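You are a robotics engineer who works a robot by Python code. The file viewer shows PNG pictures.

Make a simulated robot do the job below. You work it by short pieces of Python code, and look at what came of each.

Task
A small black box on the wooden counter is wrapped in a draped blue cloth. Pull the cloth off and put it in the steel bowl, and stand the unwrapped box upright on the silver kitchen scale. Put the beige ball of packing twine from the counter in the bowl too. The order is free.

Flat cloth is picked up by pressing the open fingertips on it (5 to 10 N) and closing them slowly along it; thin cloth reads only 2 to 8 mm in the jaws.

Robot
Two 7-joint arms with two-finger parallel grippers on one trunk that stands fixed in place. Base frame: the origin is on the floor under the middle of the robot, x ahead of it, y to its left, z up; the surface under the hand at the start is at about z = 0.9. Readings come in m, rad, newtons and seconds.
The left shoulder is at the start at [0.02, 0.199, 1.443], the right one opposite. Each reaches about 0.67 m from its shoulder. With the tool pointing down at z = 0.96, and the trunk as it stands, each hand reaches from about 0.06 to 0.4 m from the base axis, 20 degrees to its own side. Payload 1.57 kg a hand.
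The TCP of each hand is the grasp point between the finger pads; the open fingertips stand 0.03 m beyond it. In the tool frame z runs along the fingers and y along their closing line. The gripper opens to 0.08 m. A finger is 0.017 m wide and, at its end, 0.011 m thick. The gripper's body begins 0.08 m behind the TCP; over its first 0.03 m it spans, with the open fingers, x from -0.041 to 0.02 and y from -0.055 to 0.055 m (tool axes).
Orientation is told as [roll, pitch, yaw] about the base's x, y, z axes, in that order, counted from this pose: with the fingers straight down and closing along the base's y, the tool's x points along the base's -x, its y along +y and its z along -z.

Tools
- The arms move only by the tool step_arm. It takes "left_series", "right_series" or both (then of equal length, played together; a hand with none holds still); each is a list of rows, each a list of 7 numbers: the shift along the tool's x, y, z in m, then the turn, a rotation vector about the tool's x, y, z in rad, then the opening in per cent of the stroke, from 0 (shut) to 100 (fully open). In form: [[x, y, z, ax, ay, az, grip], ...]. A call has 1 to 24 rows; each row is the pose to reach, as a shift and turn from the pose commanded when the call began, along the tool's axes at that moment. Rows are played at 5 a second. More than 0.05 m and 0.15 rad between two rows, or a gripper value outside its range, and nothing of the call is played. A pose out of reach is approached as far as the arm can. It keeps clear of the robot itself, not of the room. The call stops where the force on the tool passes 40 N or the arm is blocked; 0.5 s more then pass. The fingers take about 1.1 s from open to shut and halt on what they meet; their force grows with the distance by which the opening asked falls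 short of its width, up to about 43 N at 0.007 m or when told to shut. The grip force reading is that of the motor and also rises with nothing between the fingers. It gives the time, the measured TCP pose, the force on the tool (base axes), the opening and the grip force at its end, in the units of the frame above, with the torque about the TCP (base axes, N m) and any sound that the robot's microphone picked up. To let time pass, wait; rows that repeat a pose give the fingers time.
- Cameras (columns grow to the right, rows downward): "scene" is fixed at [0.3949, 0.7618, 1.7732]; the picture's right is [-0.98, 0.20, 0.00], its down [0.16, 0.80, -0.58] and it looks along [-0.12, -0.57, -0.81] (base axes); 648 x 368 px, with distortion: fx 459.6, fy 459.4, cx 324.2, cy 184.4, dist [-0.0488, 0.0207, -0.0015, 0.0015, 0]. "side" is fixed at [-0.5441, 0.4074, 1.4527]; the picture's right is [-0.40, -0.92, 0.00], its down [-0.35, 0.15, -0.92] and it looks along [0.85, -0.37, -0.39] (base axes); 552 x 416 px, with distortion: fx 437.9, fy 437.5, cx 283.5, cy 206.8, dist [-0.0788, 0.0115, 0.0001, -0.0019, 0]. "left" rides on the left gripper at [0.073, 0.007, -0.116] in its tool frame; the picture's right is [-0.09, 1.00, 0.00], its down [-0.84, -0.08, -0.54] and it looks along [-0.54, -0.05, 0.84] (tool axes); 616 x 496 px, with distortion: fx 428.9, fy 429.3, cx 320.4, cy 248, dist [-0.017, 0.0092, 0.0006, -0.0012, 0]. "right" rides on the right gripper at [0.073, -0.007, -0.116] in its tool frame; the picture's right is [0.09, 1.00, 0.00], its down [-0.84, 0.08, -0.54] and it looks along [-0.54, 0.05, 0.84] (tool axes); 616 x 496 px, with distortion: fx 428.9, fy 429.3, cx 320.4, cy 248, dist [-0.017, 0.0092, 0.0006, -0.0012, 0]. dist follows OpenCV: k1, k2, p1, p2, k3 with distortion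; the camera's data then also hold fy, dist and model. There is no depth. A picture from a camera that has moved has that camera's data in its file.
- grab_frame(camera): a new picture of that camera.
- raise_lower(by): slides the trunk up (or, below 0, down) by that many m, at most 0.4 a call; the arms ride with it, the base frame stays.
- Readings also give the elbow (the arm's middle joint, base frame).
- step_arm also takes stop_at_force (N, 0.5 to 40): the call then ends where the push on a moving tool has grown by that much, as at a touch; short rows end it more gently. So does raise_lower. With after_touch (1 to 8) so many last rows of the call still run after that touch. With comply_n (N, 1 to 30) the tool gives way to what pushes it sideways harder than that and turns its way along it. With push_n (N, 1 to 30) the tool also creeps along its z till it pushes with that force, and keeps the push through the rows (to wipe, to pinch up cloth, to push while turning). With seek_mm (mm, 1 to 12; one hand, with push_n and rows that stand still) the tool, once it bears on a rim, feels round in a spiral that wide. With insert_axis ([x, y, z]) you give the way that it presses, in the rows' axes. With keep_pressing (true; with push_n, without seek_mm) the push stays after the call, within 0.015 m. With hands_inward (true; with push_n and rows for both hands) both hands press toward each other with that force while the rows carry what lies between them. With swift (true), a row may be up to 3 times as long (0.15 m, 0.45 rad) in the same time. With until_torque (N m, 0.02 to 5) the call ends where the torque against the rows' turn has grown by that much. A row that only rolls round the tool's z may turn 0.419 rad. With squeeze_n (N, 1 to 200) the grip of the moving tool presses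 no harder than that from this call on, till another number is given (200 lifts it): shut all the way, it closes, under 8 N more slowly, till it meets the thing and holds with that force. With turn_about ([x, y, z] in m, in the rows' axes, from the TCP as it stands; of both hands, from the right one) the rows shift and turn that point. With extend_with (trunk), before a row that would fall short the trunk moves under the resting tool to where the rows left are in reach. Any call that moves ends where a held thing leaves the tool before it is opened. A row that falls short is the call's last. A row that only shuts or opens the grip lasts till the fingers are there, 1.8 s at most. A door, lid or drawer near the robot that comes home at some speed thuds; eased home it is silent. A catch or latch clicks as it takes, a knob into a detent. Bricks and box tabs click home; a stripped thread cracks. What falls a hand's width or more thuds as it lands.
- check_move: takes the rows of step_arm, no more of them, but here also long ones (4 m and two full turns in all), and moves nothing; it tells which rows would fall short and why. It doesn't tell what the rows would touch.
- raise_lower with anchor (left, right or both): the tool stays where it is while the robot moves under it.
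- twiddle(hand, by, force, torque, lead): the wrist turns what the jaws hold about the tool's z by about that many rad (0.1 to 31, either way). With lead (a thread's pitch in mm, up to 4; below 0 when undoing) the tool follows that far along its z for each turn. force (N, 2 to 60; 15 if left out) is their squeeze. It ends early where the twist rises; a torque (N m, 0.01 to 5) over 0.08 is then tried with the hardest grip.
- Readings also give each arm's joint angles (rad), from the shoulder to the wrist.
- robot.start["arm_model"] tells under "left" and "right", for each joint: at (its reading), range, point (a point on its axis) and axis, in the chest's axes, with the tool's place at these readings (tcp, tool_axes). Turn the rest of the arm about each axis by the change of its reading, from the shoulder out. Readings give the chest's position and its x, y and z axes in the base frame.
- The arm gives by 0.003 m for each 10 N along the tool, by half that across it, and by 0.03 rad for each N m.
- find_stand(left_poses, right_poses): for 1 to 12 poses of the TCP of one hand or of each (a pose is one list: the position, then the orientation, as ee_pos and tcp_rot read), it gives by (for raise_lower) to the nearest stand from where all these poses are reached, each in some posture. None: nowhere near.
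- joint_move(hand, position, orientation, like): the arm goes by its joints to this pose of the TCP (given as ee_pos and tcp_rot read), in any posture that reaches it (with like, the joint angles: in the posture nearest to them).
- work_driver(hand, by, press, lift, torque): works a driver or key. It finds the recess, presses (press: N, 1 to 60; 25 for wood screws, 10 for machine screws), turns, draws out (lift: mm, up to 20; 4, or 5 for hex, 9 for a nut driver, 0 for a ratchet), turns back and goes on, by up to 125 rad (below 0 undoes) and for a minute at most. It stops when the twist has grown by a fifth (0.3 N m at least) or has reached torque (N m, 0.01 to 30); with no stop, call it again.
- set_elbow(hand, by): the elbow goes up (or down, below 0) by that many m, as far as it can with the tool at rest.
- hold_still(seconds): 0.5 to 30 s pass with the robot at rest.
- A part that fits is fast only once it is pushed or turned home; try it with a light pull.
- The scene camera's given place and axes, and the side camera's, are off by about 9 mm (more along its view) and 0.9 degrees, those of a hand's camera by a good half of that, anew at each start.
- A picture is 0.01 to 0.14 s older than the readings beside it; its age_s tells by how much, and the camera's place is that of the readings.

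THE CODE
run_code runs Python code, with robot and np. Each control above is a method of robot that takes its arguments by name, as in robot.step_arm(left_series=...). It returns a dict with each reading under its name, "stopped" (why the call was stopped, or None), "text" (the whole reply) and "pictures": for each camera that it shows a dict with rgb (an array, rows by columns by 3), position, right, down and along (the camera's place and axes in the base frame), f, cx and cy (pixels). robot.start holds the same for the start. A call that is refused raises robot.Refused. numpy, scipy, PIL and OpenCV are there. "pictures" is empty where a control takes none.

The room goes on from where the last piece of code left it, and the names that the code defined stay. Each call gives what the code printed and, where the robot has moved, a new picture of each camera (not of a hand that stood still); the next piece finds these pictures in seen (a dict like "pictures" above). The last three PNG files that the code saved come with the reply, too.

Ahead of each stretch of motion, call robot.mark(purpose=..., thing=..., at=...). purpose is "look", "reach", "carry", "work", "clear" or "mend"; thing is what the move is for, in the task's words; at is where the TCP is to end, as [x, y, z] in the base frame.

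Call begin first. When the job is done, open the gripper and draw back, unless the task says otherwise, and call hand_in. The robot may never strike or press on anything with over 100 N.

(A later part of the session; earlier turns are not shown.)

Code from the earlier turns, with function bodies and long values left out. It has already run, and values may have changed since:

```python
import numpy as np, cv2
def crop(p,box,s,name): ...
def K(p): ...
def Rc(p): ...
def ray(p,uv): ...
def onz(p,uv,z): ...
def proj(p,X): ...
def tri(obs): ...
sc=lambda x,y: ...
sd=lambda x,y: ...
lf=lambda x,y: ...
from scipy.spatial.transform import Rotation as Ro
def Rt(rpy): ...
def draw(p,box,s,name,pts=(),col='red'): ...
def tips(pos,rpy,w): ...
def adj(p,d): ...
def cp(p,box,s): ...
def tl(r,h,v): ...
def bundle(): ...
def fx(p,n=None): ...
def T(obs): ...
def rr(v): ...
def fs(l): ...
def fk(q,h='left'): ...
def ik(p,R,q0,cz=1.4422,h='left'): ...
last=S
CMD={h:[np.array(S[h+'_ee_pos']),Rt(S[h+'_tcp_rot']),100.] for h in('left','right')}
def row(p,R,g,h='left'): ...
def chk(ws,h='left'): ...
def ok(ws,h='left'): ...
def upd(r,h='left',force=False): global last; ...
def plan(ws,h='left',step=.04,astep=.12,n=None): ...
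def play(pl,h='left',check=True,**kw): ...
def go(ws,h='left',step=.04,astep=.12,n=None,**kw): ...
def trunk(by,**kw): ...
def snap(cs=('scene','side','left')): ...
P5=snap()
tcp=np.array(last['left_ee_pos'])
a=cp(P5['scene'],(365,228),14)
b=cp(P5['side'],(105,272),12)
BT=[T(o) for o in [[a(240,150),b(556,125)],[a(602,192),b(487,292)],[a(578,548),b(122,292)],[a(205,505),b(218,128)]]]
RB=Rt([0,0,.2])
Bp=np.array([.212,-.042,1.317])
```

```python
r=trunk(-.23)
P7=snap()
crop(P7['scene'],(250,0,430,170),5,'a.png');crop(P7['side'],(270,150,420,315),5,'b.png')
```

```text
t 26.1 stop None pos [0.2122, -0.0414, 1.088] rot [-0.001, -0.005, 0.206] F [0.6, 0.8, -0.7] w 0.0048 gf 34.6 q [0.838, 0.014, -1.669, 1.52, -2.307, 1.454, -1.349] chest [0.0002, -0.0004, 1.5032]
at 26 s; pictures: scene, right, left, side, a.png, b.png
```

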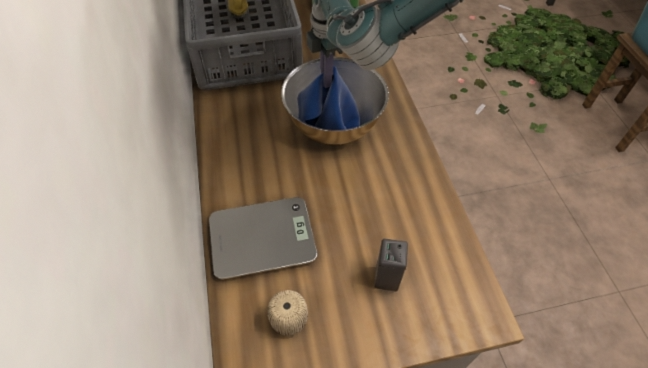

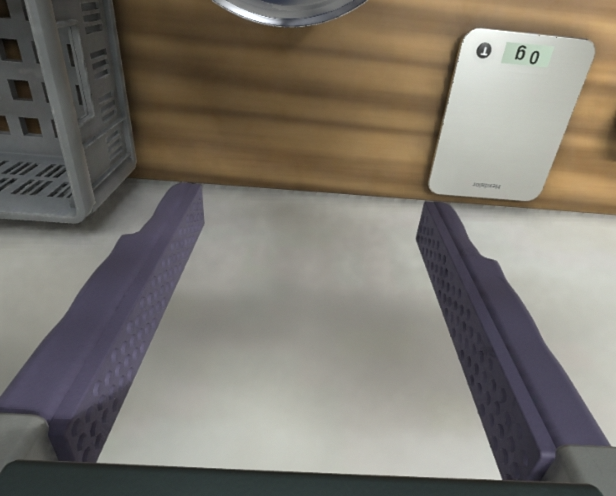

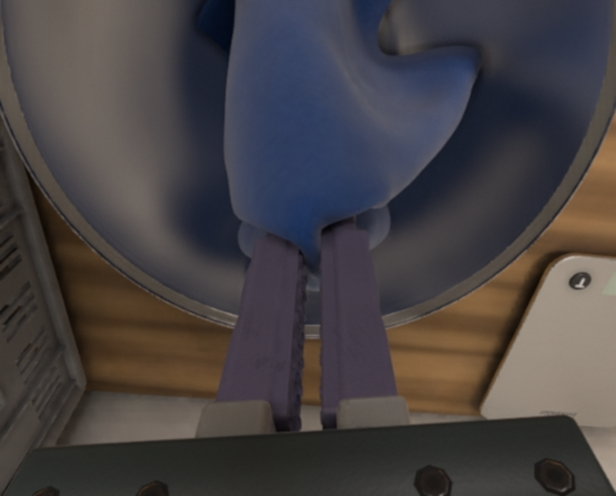

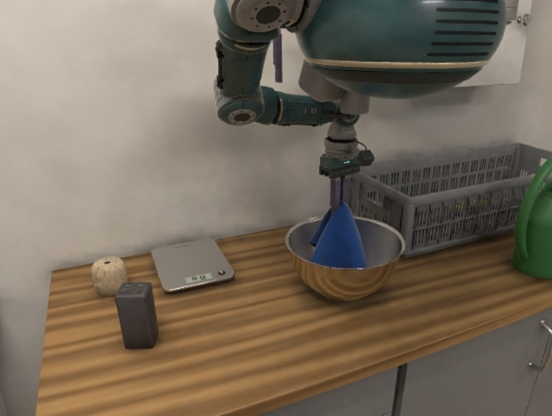

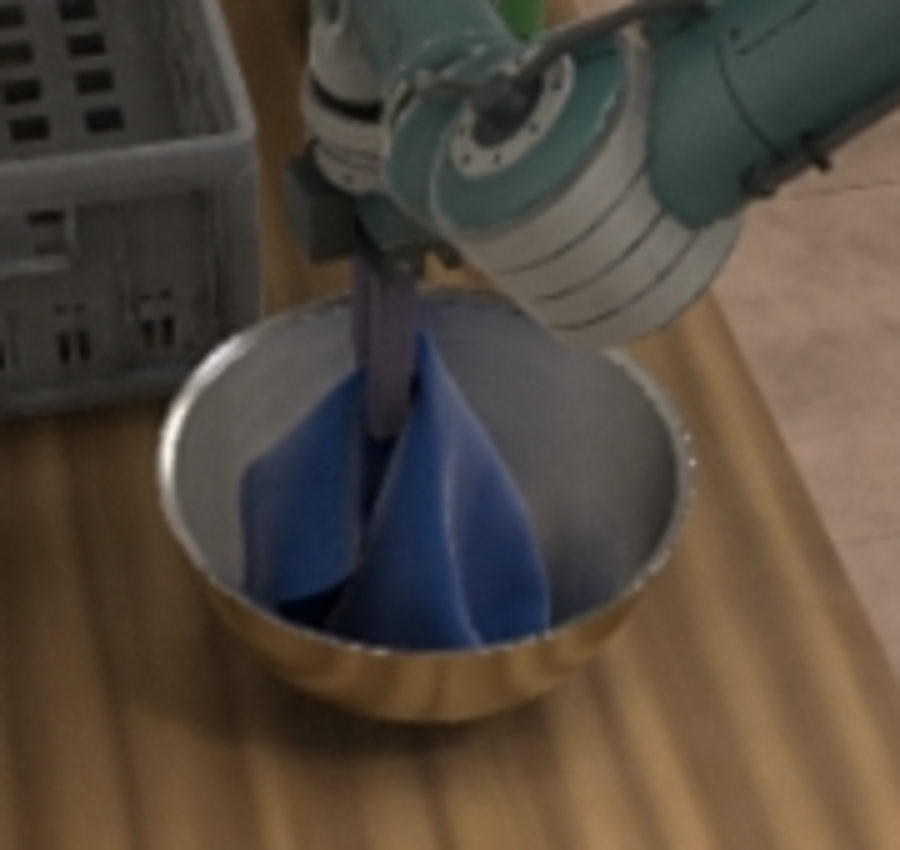

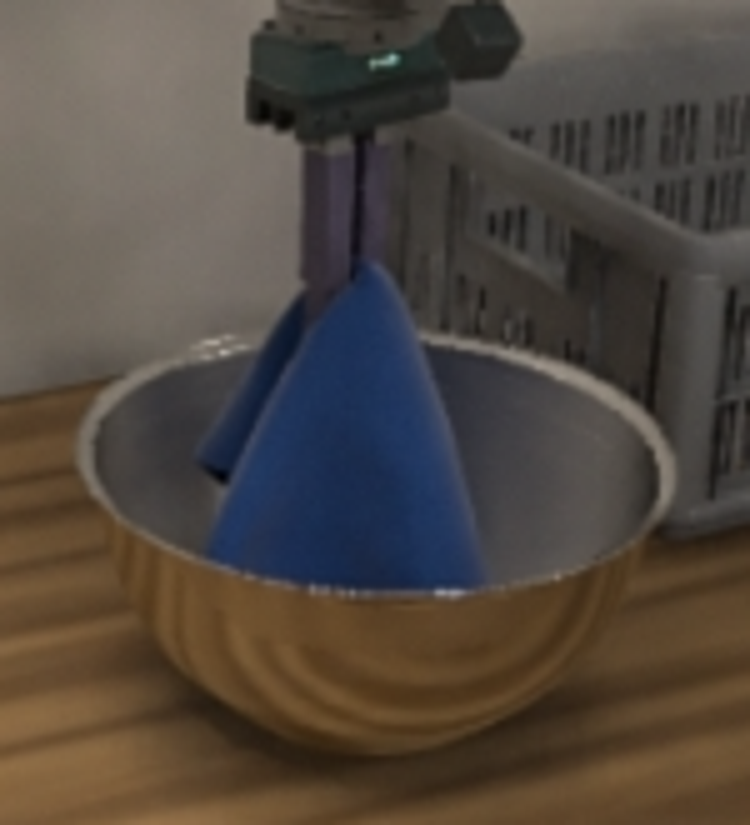

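```python
robot.mark(purpose='carry',thing='blue cloth',at=[.208,-.044,.985])
r=go([([.208,-.044,.985],RB,0)],step=.014)
P8=snap()
crop(P8['scene'],(250,0,430,170),5,'a.png');crop(P8['side'],(270,150,420,315),5,'b.png')
```

```text
t 28.4 stop None pos [0.2072, -0.0434, 0.984] rot [0.0, -0.001, 0.198] F [0.4, -0.1, 0.6] w 0.0048 gf 34.2 q [0.651, -0.157, -1.777, 0.93, -2.365, 1.08, -1.548] chest [0.0002, -0.0004, 1.5032]
at 28 s; pictures: scene, left, side, a.png, b.png
```

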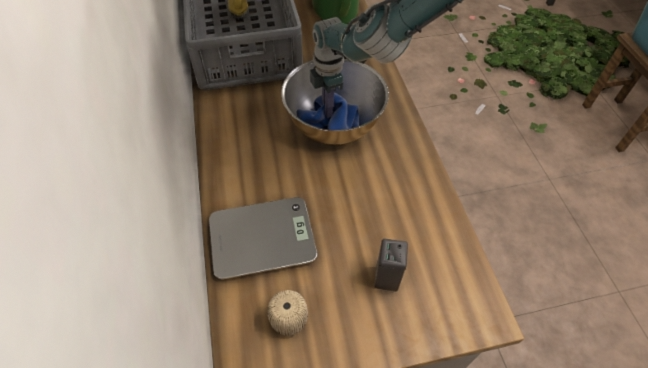

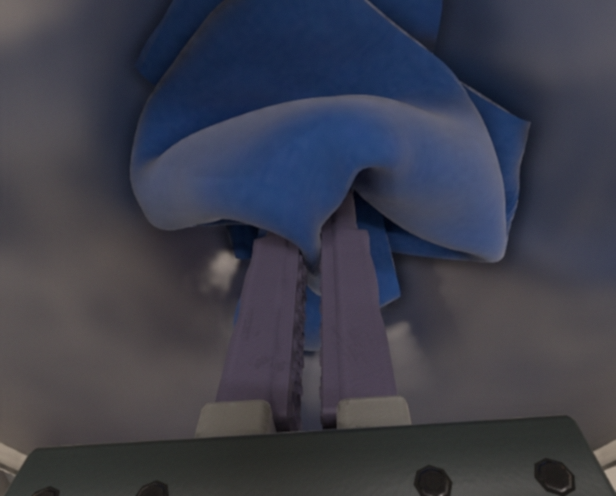

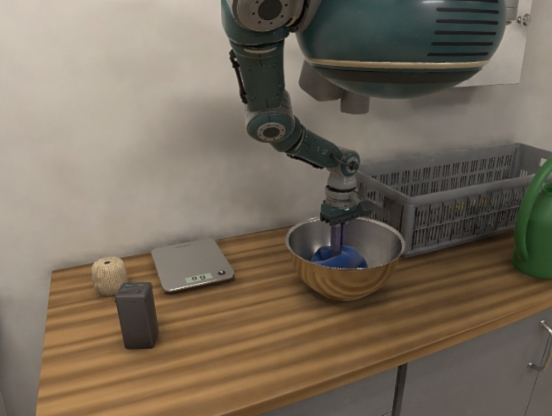

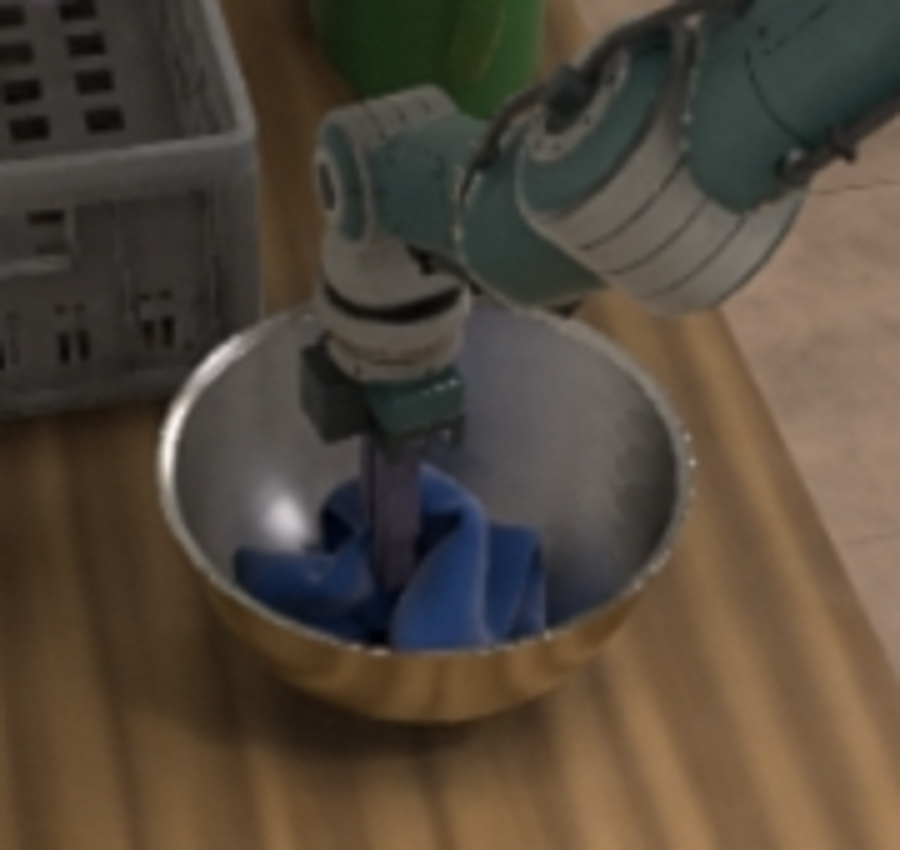

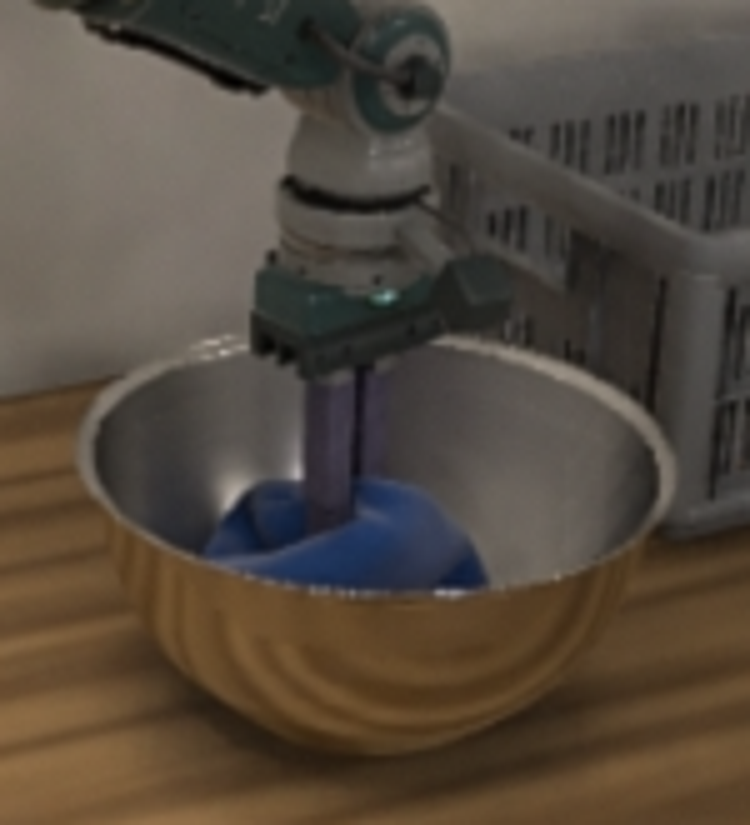

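```python
robot.mark(purpose='clear',thing='blue cloth',at=[.215,-.035,1.088])
p=CMD['left'][0].copy()
pl=[(p,RB,g) for g in (20,40,55)]
CMD['left'][2]=55
pl+=plan([([.215,-.035,1.088],RB,60)],step=.022)
r=play(pl)
P9=snap()
crop(P9['scene'],(250,0,430,170),5,'a.png')
```

```text
t 36.1 stop None pos [0.2156, -0.0355, 1.0865] rot [0.0, 0.004, 0.2] F [0.2, 0.1, 0.4] w 0.0474 gf 0.1 q [0.843, 0.038, -1.667, 1.531, -2.295, 1.447, -1.367] chest [0.0002, -0.0004, 1.5029]
at 36 s; pictures: scene, left, side, a.png
```

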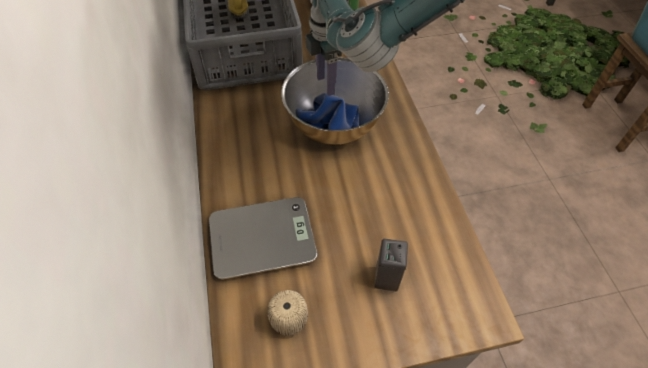

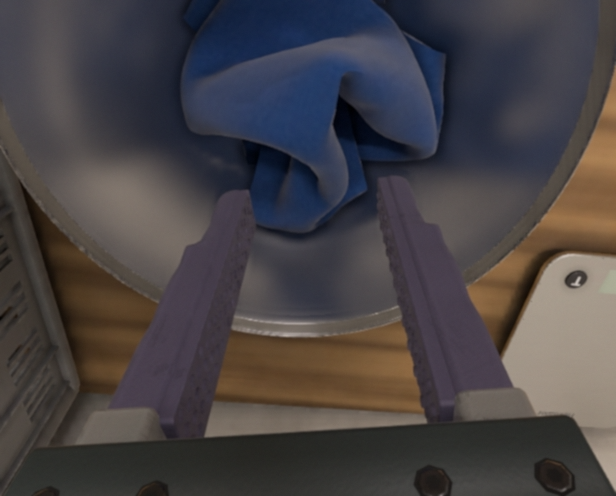

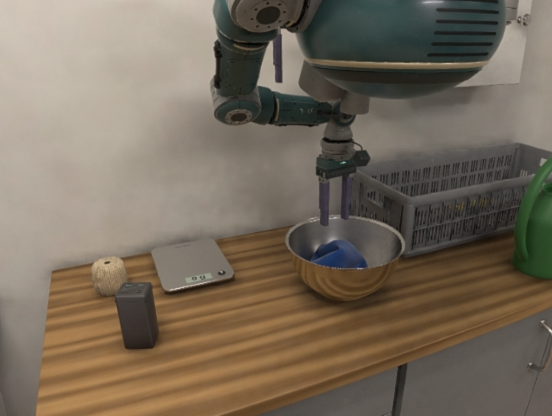

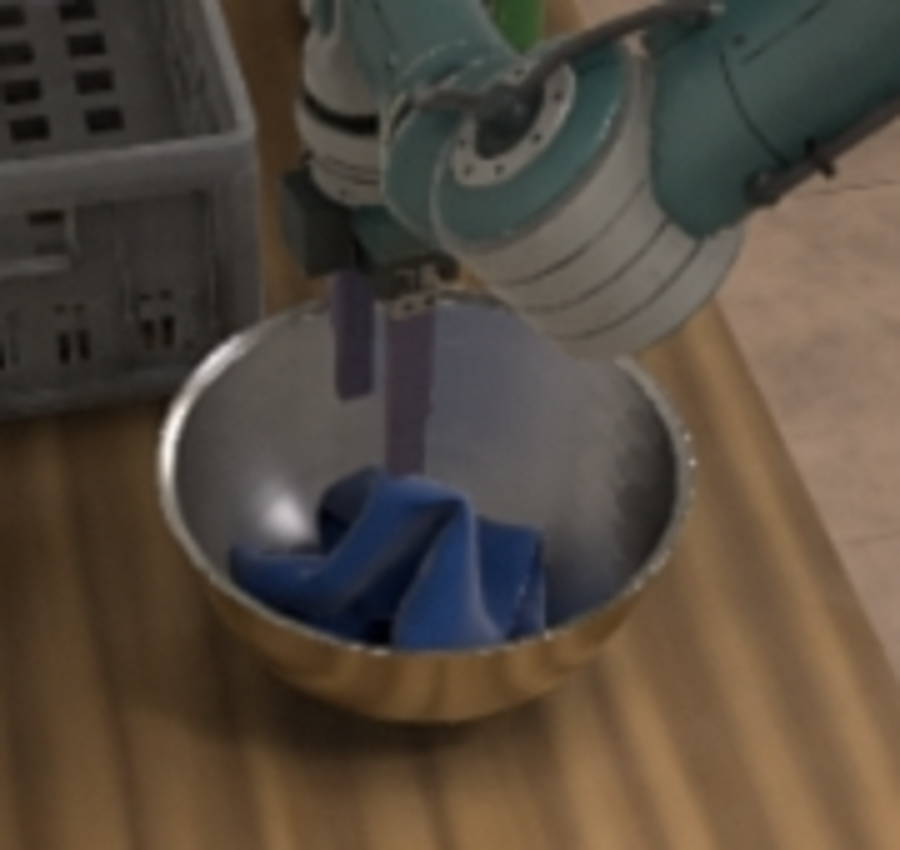

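```python
BX=np.array([.178,.3945,.99]);RX=Rt([0,-.15,1.206])
robot.mark(purpose='reach',thing='black box',at=list(BX))
r=go([([.22,.15,1.105],Rt([0,-.05,.6]),80),(BX+[0,0,.135],RX,100)],step=.04)
P10=snap()
bt=[x for x,_ in BT]
draw(fx(P10['left']),(160,0,480,260),4,'a.png',bt)
```

```text
t 39.3 stop None pos [0.1799, 0.394, 1.1242] rot [0.006, -0.144, 1.197] F [-0.5, -0.4, -0.1] w 0.0791 gf 0.1 q [0.71, 1.606, -1.562, 2.058, -2.21, 0.878, -1.192] chest [0.0002, -0.0004, 1.5029]
at 39 s; pictures: scene, left, side, a.png
```

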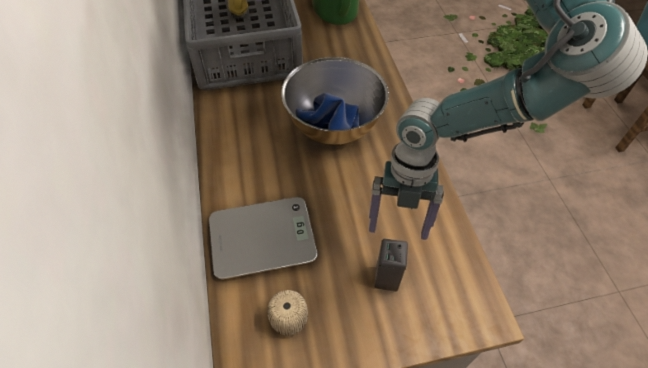

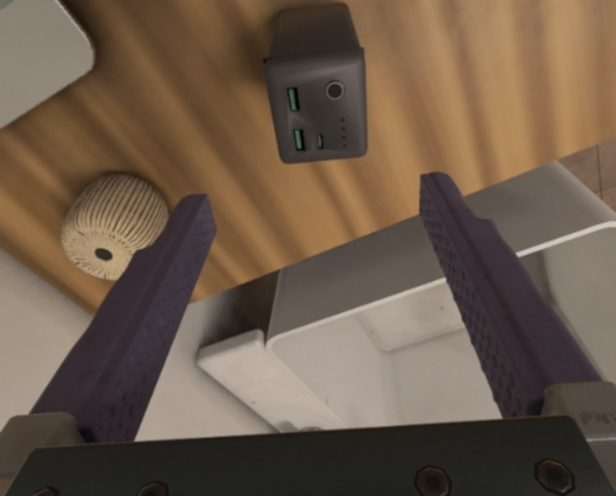

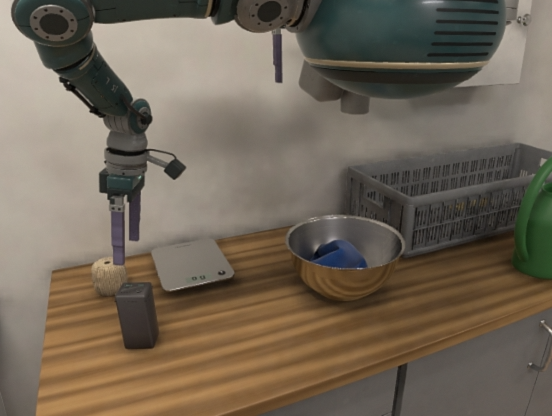

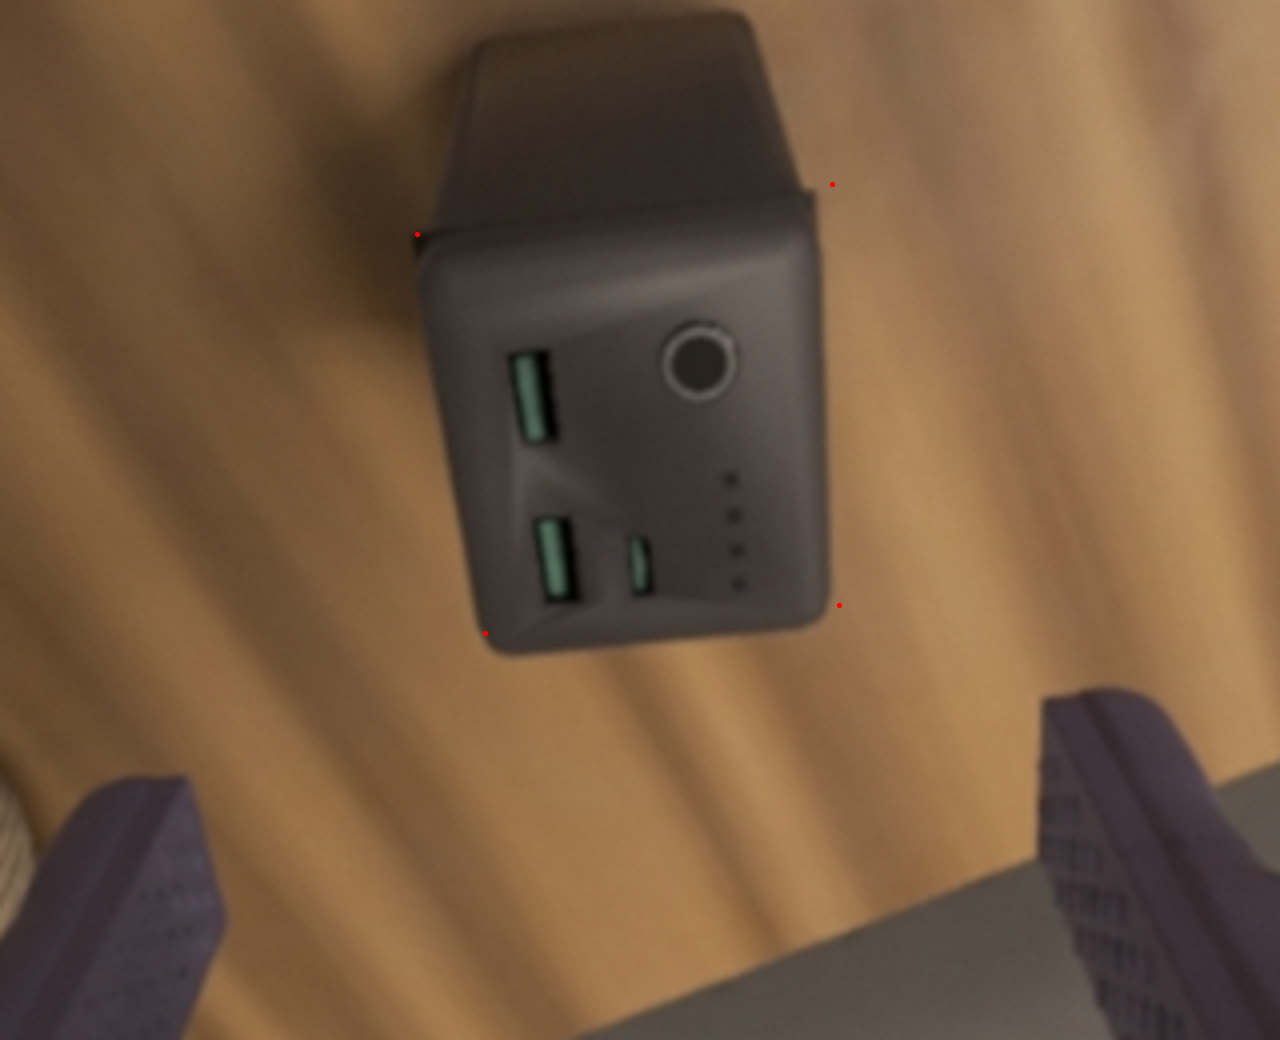

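```python
c=cp(P10['left'],(160,0),4)
cs=np.array([onz(fx(P10['left']),c(*uv)[1],z) for uv,z in [((415,237),1.008),((815,190),1.008),((832,625),1.016),((486,660),1.016)]])
print(cs.round(4),cs.mean(0),[np.arctan2(*(cs[j]-cs[i])[1::-1]) for i,j in[(0,3),(1,2)]])
assert np.linalg.norm(cs.mean(0)[:2]-np.array(last['left_ee_pos'])[:2])<.004
r=trunk(-.135)
F0=np.array(r['left_contact_force'])
p,R,_=CMD['left']
r=play([(p,R,0)],squeeze_n=30)
P11=snap()
```

```text
[[0.1938 0.3634 1.008 ]
 [0.1477 0.3806 1.008 ]
 [0.1676 0.4317 1.016 ]
 [0.2129 0.4147 1.016 ]] [0.18047454 0.39762814 1.012     ] [np.float64(1.2136854457157278), np.float64(1.1993075481385658)]
t 41.6 stop None pos [0.1801, 0.3942, 0.989] rot [0.005, -0.145, 1.195] F [-1.0, 0.1, 0.5] w 0.0791 gf 0.0 q [0.726, 1.604, -1.576, 2.058, -2.211, 0.881, -1.192] chest [-0.0001, -0.001, 1.3687]
t 43.7 stop None pos [0.1797, 0.3944, 0.9888] rot [0.005, -0.145, 1.202] F [-0.3, 0.8, -0.6] w 0.0498 gf 25.9 q [0.723, 1.606, -1.576, 2.058, -2.215, 0.876, -1.185] chest [-0.0001, -0.001, 1.3686]
at 44 s; pictures: scene, right, left, side
```

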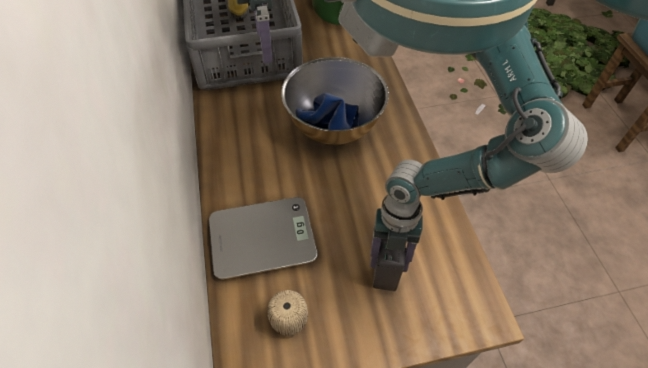

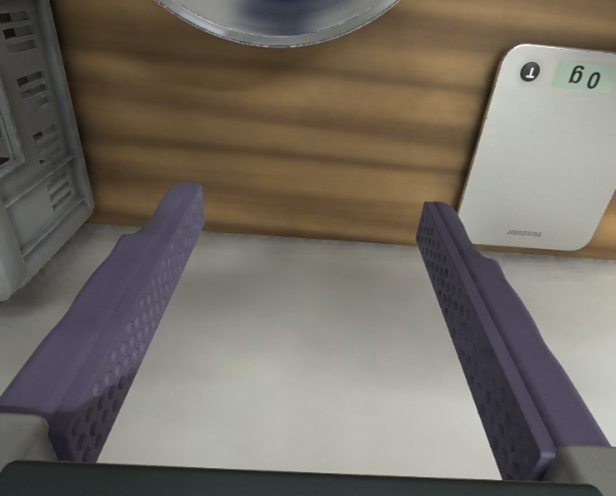

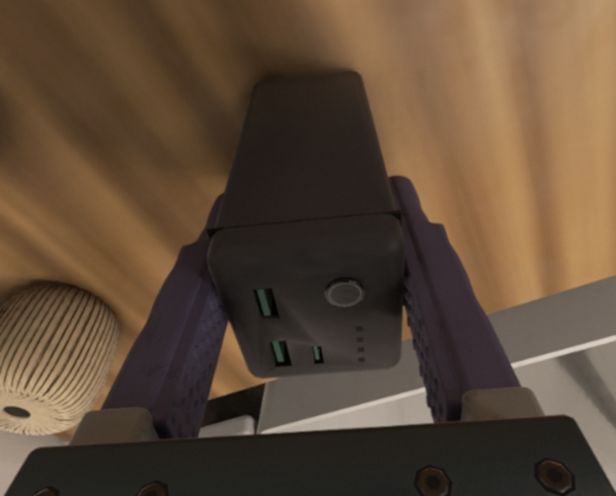

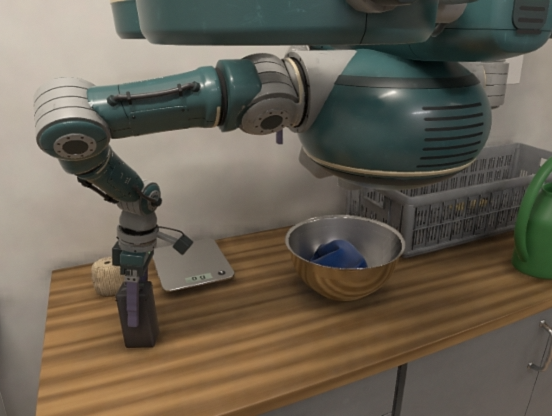

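```python
Rg=Rt(last['left_tcp_rot'])
Rz=lambda a:Ro.from_euler('z',a).as_matrix()
RS=Rz(-.8)@Rg
robot.mark(purpose='carry',thing='black box',at=[.424,.248,1.007])
r=go([([.186,.39,1.035],Rg,0),([.30,.32,1.06],Rz(-.4)@Rg,0),([.415,.253,1.05],RS,0),([.424,.248,1.021],RS,0)],step=.028)
P12=snap()
crop(P12['side'],(130,170,270,310),6,'a.png')
```

```text
t 47.8 stop None pos [0.4252, 0.248, 1.023] rot [0.004, -0.151, 0.409] F [-0.1, 1.0, -5.9] w 0.0498 gf 25.5 q [1.098, 0.679, -1.354, 1.251, -2.021, 1.295, -2.138] chest [-0.0003, -0.0011, 1.3685]
at 48 s; pictures: scene, left, side, a.png
```

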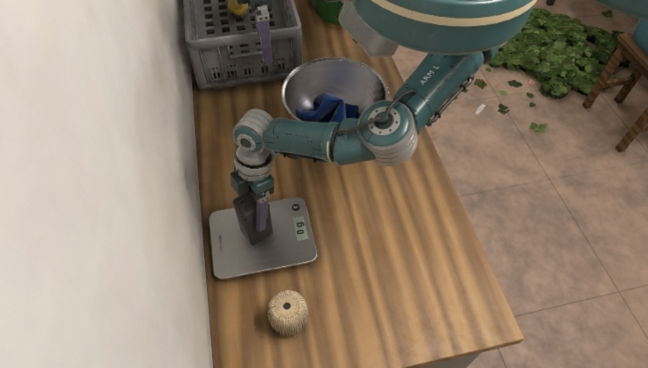

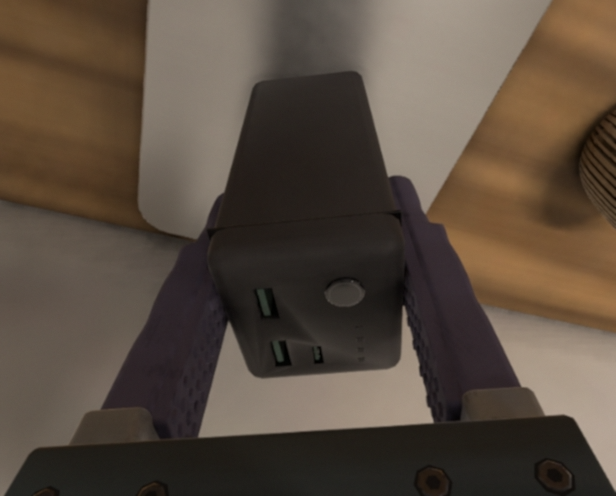

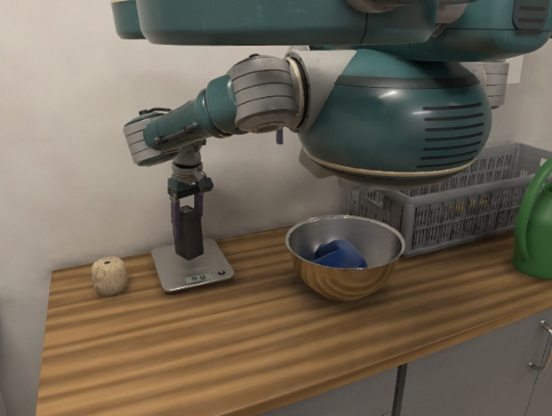

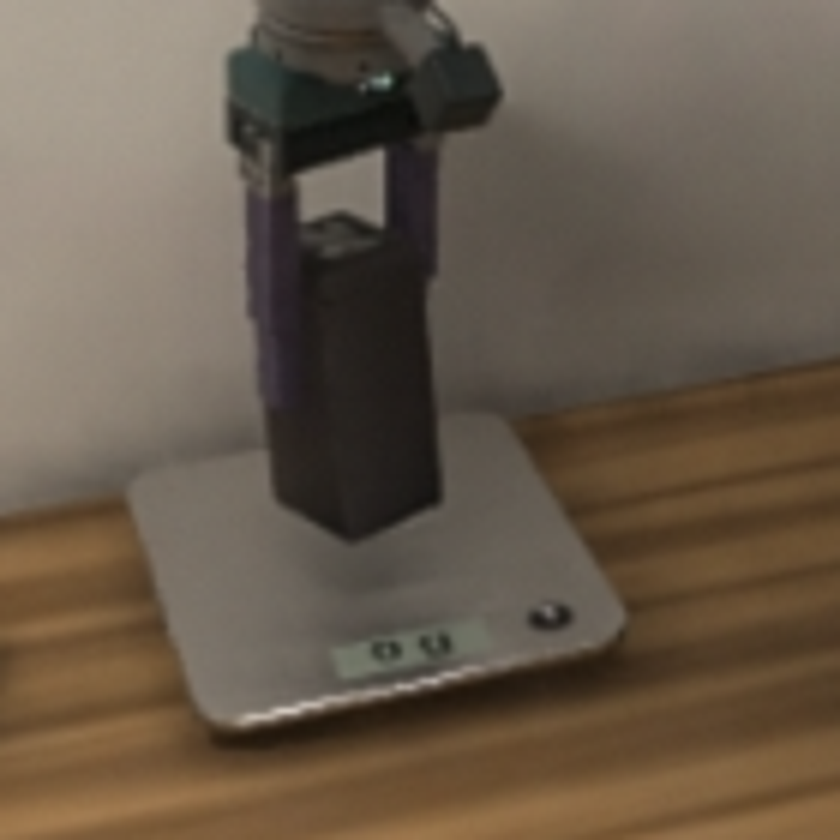

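```python
p=CMD['left'][0].copy()
zs=[1.017,1.013,1.0105]+list(np.arange(1.009,.999,-.0012))
r=play([(np.array([p[0],p[1],z]),RS,0) for z in zs],stop_at_force=3.5)
P13=snap()
crop(P13['side'],(130,170,270,310),6,'a.png')
```

```text
t 50.1 stop stopped in row 9 (left hand): the force on the tool changed by as much as was asked; the commanded pose now lies on the row's line, as far along as the tool got pos [0.4261, 0.249, 1.0072] rot [0.004, -0.151, 0.409] F [0.0, -0.8, -5.3] w 0.0498 gf 25.7 q [1.072, 0.66, -1.363, 1.206, -2.032, 1.253, -2.154] chest [-0.0003, -0.0011, 1.3685]
t: 50.1
left_ee_pos: [0.4261, 0.249, 1.0072]
left_tcp_rot: [0.004, -0.151, 0.409]
left_contact_force: [0.0, -0.8, -5.3]
left_torque: [-0.02, 0.0, 0.03]
left_grip_width: 0.0498
left_grasp_force: 25.7
left_joint angles: [1.072, 0.66, -1.363, 1.206, -2.032, 1.253, -2.154]
left_elbow: [0.2007, 0.3226, 1.2748]
right_ee_pos: [0.3481, -0.0082, 1.2381]
right_tcp_rot: [0.001, 0.0, 0.001]
right_contact_force: [-0.1, -0.2, 0.7]
right_torque: [0.0, -0.01, -0.04]
right_grip_width: 0.0801
right_grasp_force: 0.1
right_joint angles: [1.559, 0.099, -1.206, 1.379, -1.656, 1.925, -1.881]
right_elbow: [0.2606, -0.1993, 1.373]
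left joints allow a turn about the tool's z of: [0.873, -5.585]
trunk travel left (down, up): [-0.743, 0.497]
chest position: [-0.0003, -0.0011, 1.3685]
chest axes: [[1.0, 0.0, -0.0004], [0.0, 1.0, -0.0003], [0.0004, 0.0003, 1.0]]
stopped in row 9 (left hand): the force on the tool changed by as much as was asked; the commanded pose now lies on the row's line, as far along as the tool got
at 50 s; pictures: scene, left, side, a.png
```

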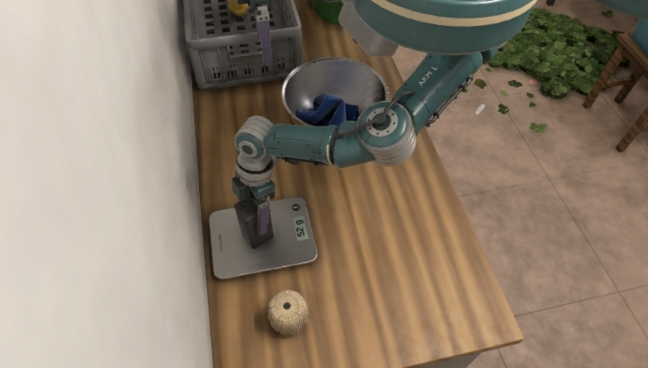

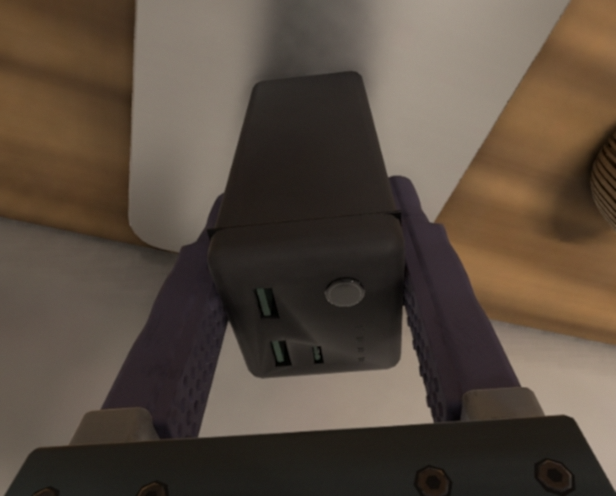

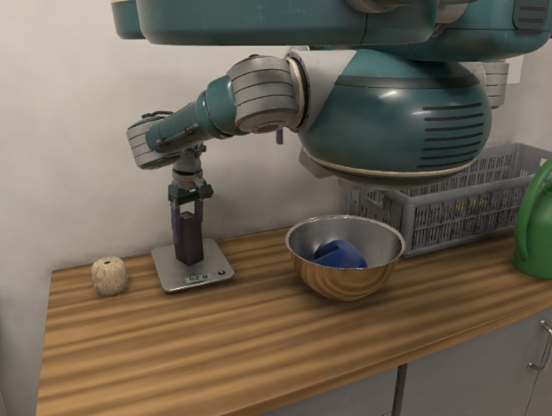

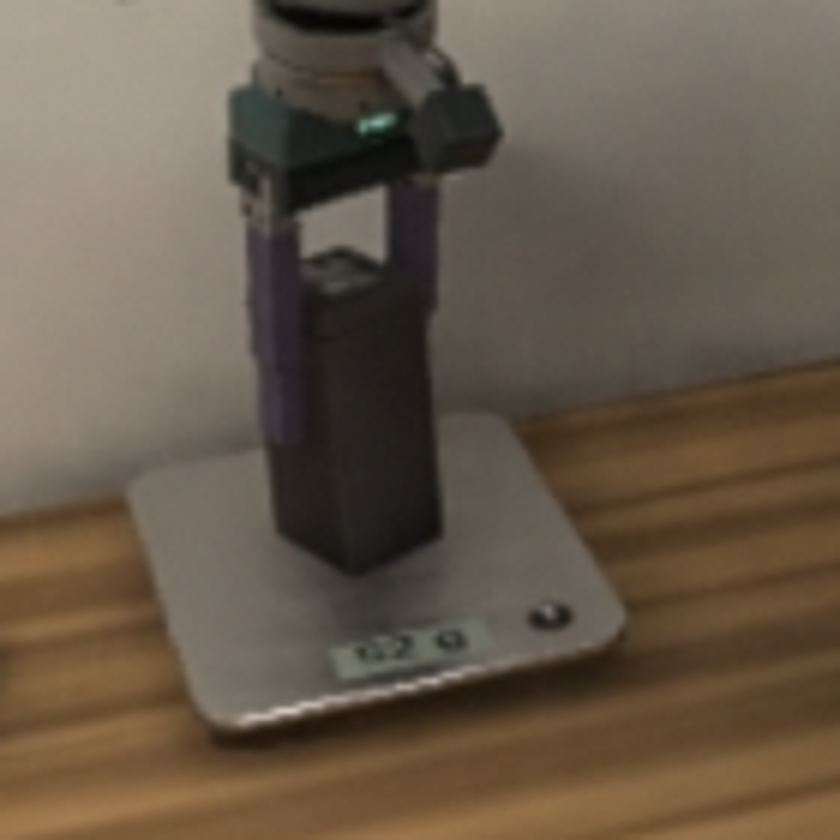

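```python
p,R,_=CMD['left'];p=p-[0,0,.0015]
TW=np.array([.3914,.438,.936]);RT=Rt([0,-.4,.65]);zt=RT[:,2]
TG=TW-.012*zt
up=p-R[:,2]*.09
print(ok([(up,R),(TG-.1*zt,RT),(TG,RT)]))
robot.mark(purpose='clear',thing='black box',at=list(up))
pl=[(p,R,0),(p,R,100)]
CMD['left'][2]=100
pl+=plan([(up,R,100)],step=.03)
r=play(pl)
robot.mark(purpose='reach',thing='ball of packing twine',at=list(TG))
r=go([([.375,.35,1.085],Rt([0,-.3,.55]),100),(TG-.085*zt,RT,100)],step=.035)
P14=snap()
circ=[TW+[.038*np.cos(t),.038*np.sin(t),0] for t in np.linspace(0,6.28,40)]+[[.3914,.438,.971]]
draw(fx(P14['left']),(160,0,480,300),4,'a.png',circ)
```

```text
ok
t 53.2 stop None pos [0.4133, 0.244, 1.0931] rot [0.004, -0.149, 0.409] F [1.1, -0.1, 0.9] w 0.0802 gf 0.0 q [1.222, 0.787, -1.309, 1.497, -1.948, 1.496, -2.047] chest [-0.0001, -0.001, 1.3685]
t 55.0 stop None pos [0.3603, 0.4139, 1.0233] rot [0.007, -0.395, 0.646] F [0.3, 0.1, -0.7] w 0.0802 gf 0.0 q [0.906, 1.25, -1.363, 1.613, -2.215, 0.997, -1.904] chest [-0.0001, -0.001, 1.3685]
at 55 s; pictures: scene, left, side, a.png
```

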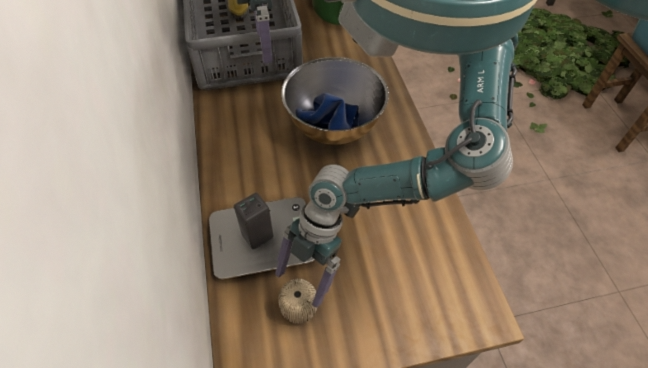

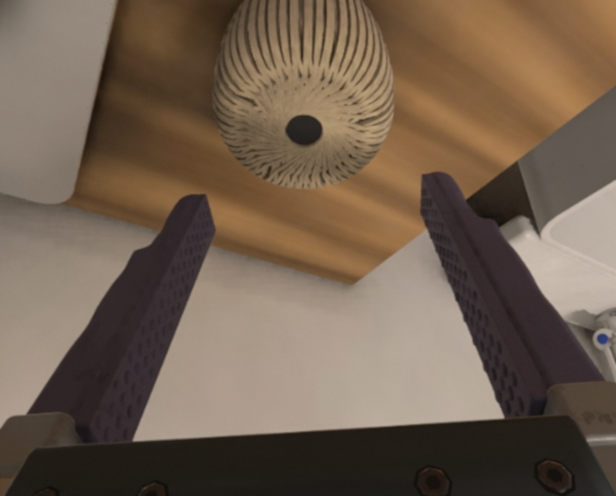

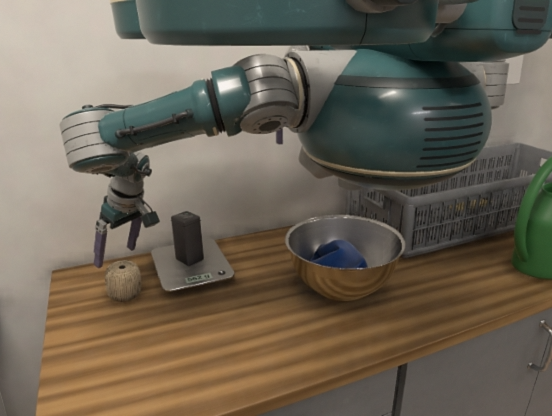

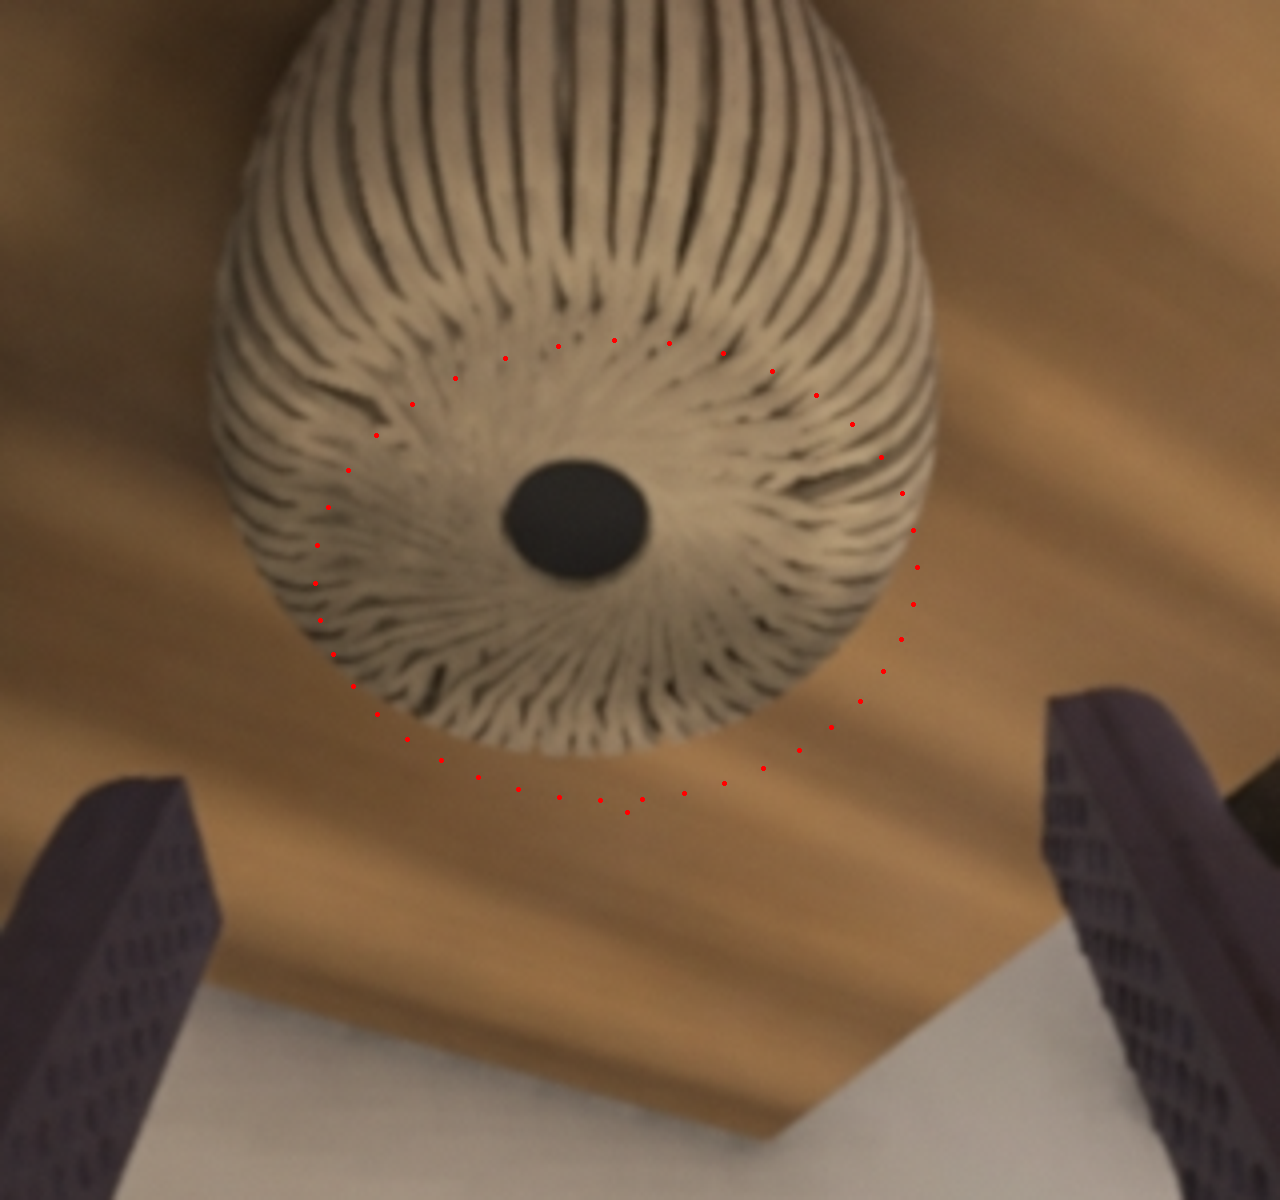

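```python
P15=snap()
print(np.abs(P15['left']['rgb'].astype(float)-P14['left']['rgb']).mean())
crop(P15['scene'],(262,262,342,337),12,'b.png');crop(P15['side'],(90,245,160,310),12,'c.png')
c=cp(P14['left'],(160,0),4)
X,e=T([c(577,520),(P15['scene'],(297.3,293.7)),(P15['side'],(122,266.5))]);print(X,e)
Xh=onz(fx(P14['left']),c(577,520)[1],.971);print(Xh)
circ=[np.r_[Xh[:2],z]+[r_*np.cos(t),r_*np.sin(t),0] for t in np.linspace(0,6.28,60) for r_,z in[(.038,.936),(.036,.955)]]+[Xh]
draw(fx(P15['left']),(160,0,480,300),4,'a.png',circ+tips(last['left_ee_pos'],last['left_tcp_rot'],.08))
```

```text
4.657596267979333
[0.3661 0.4127 0.9633] [0.0035, 0.0035, 0.0059]
[0.35763884 0.41143281 0.971     ]
at 56 s; pictures: b.png, c.png, a.png
```

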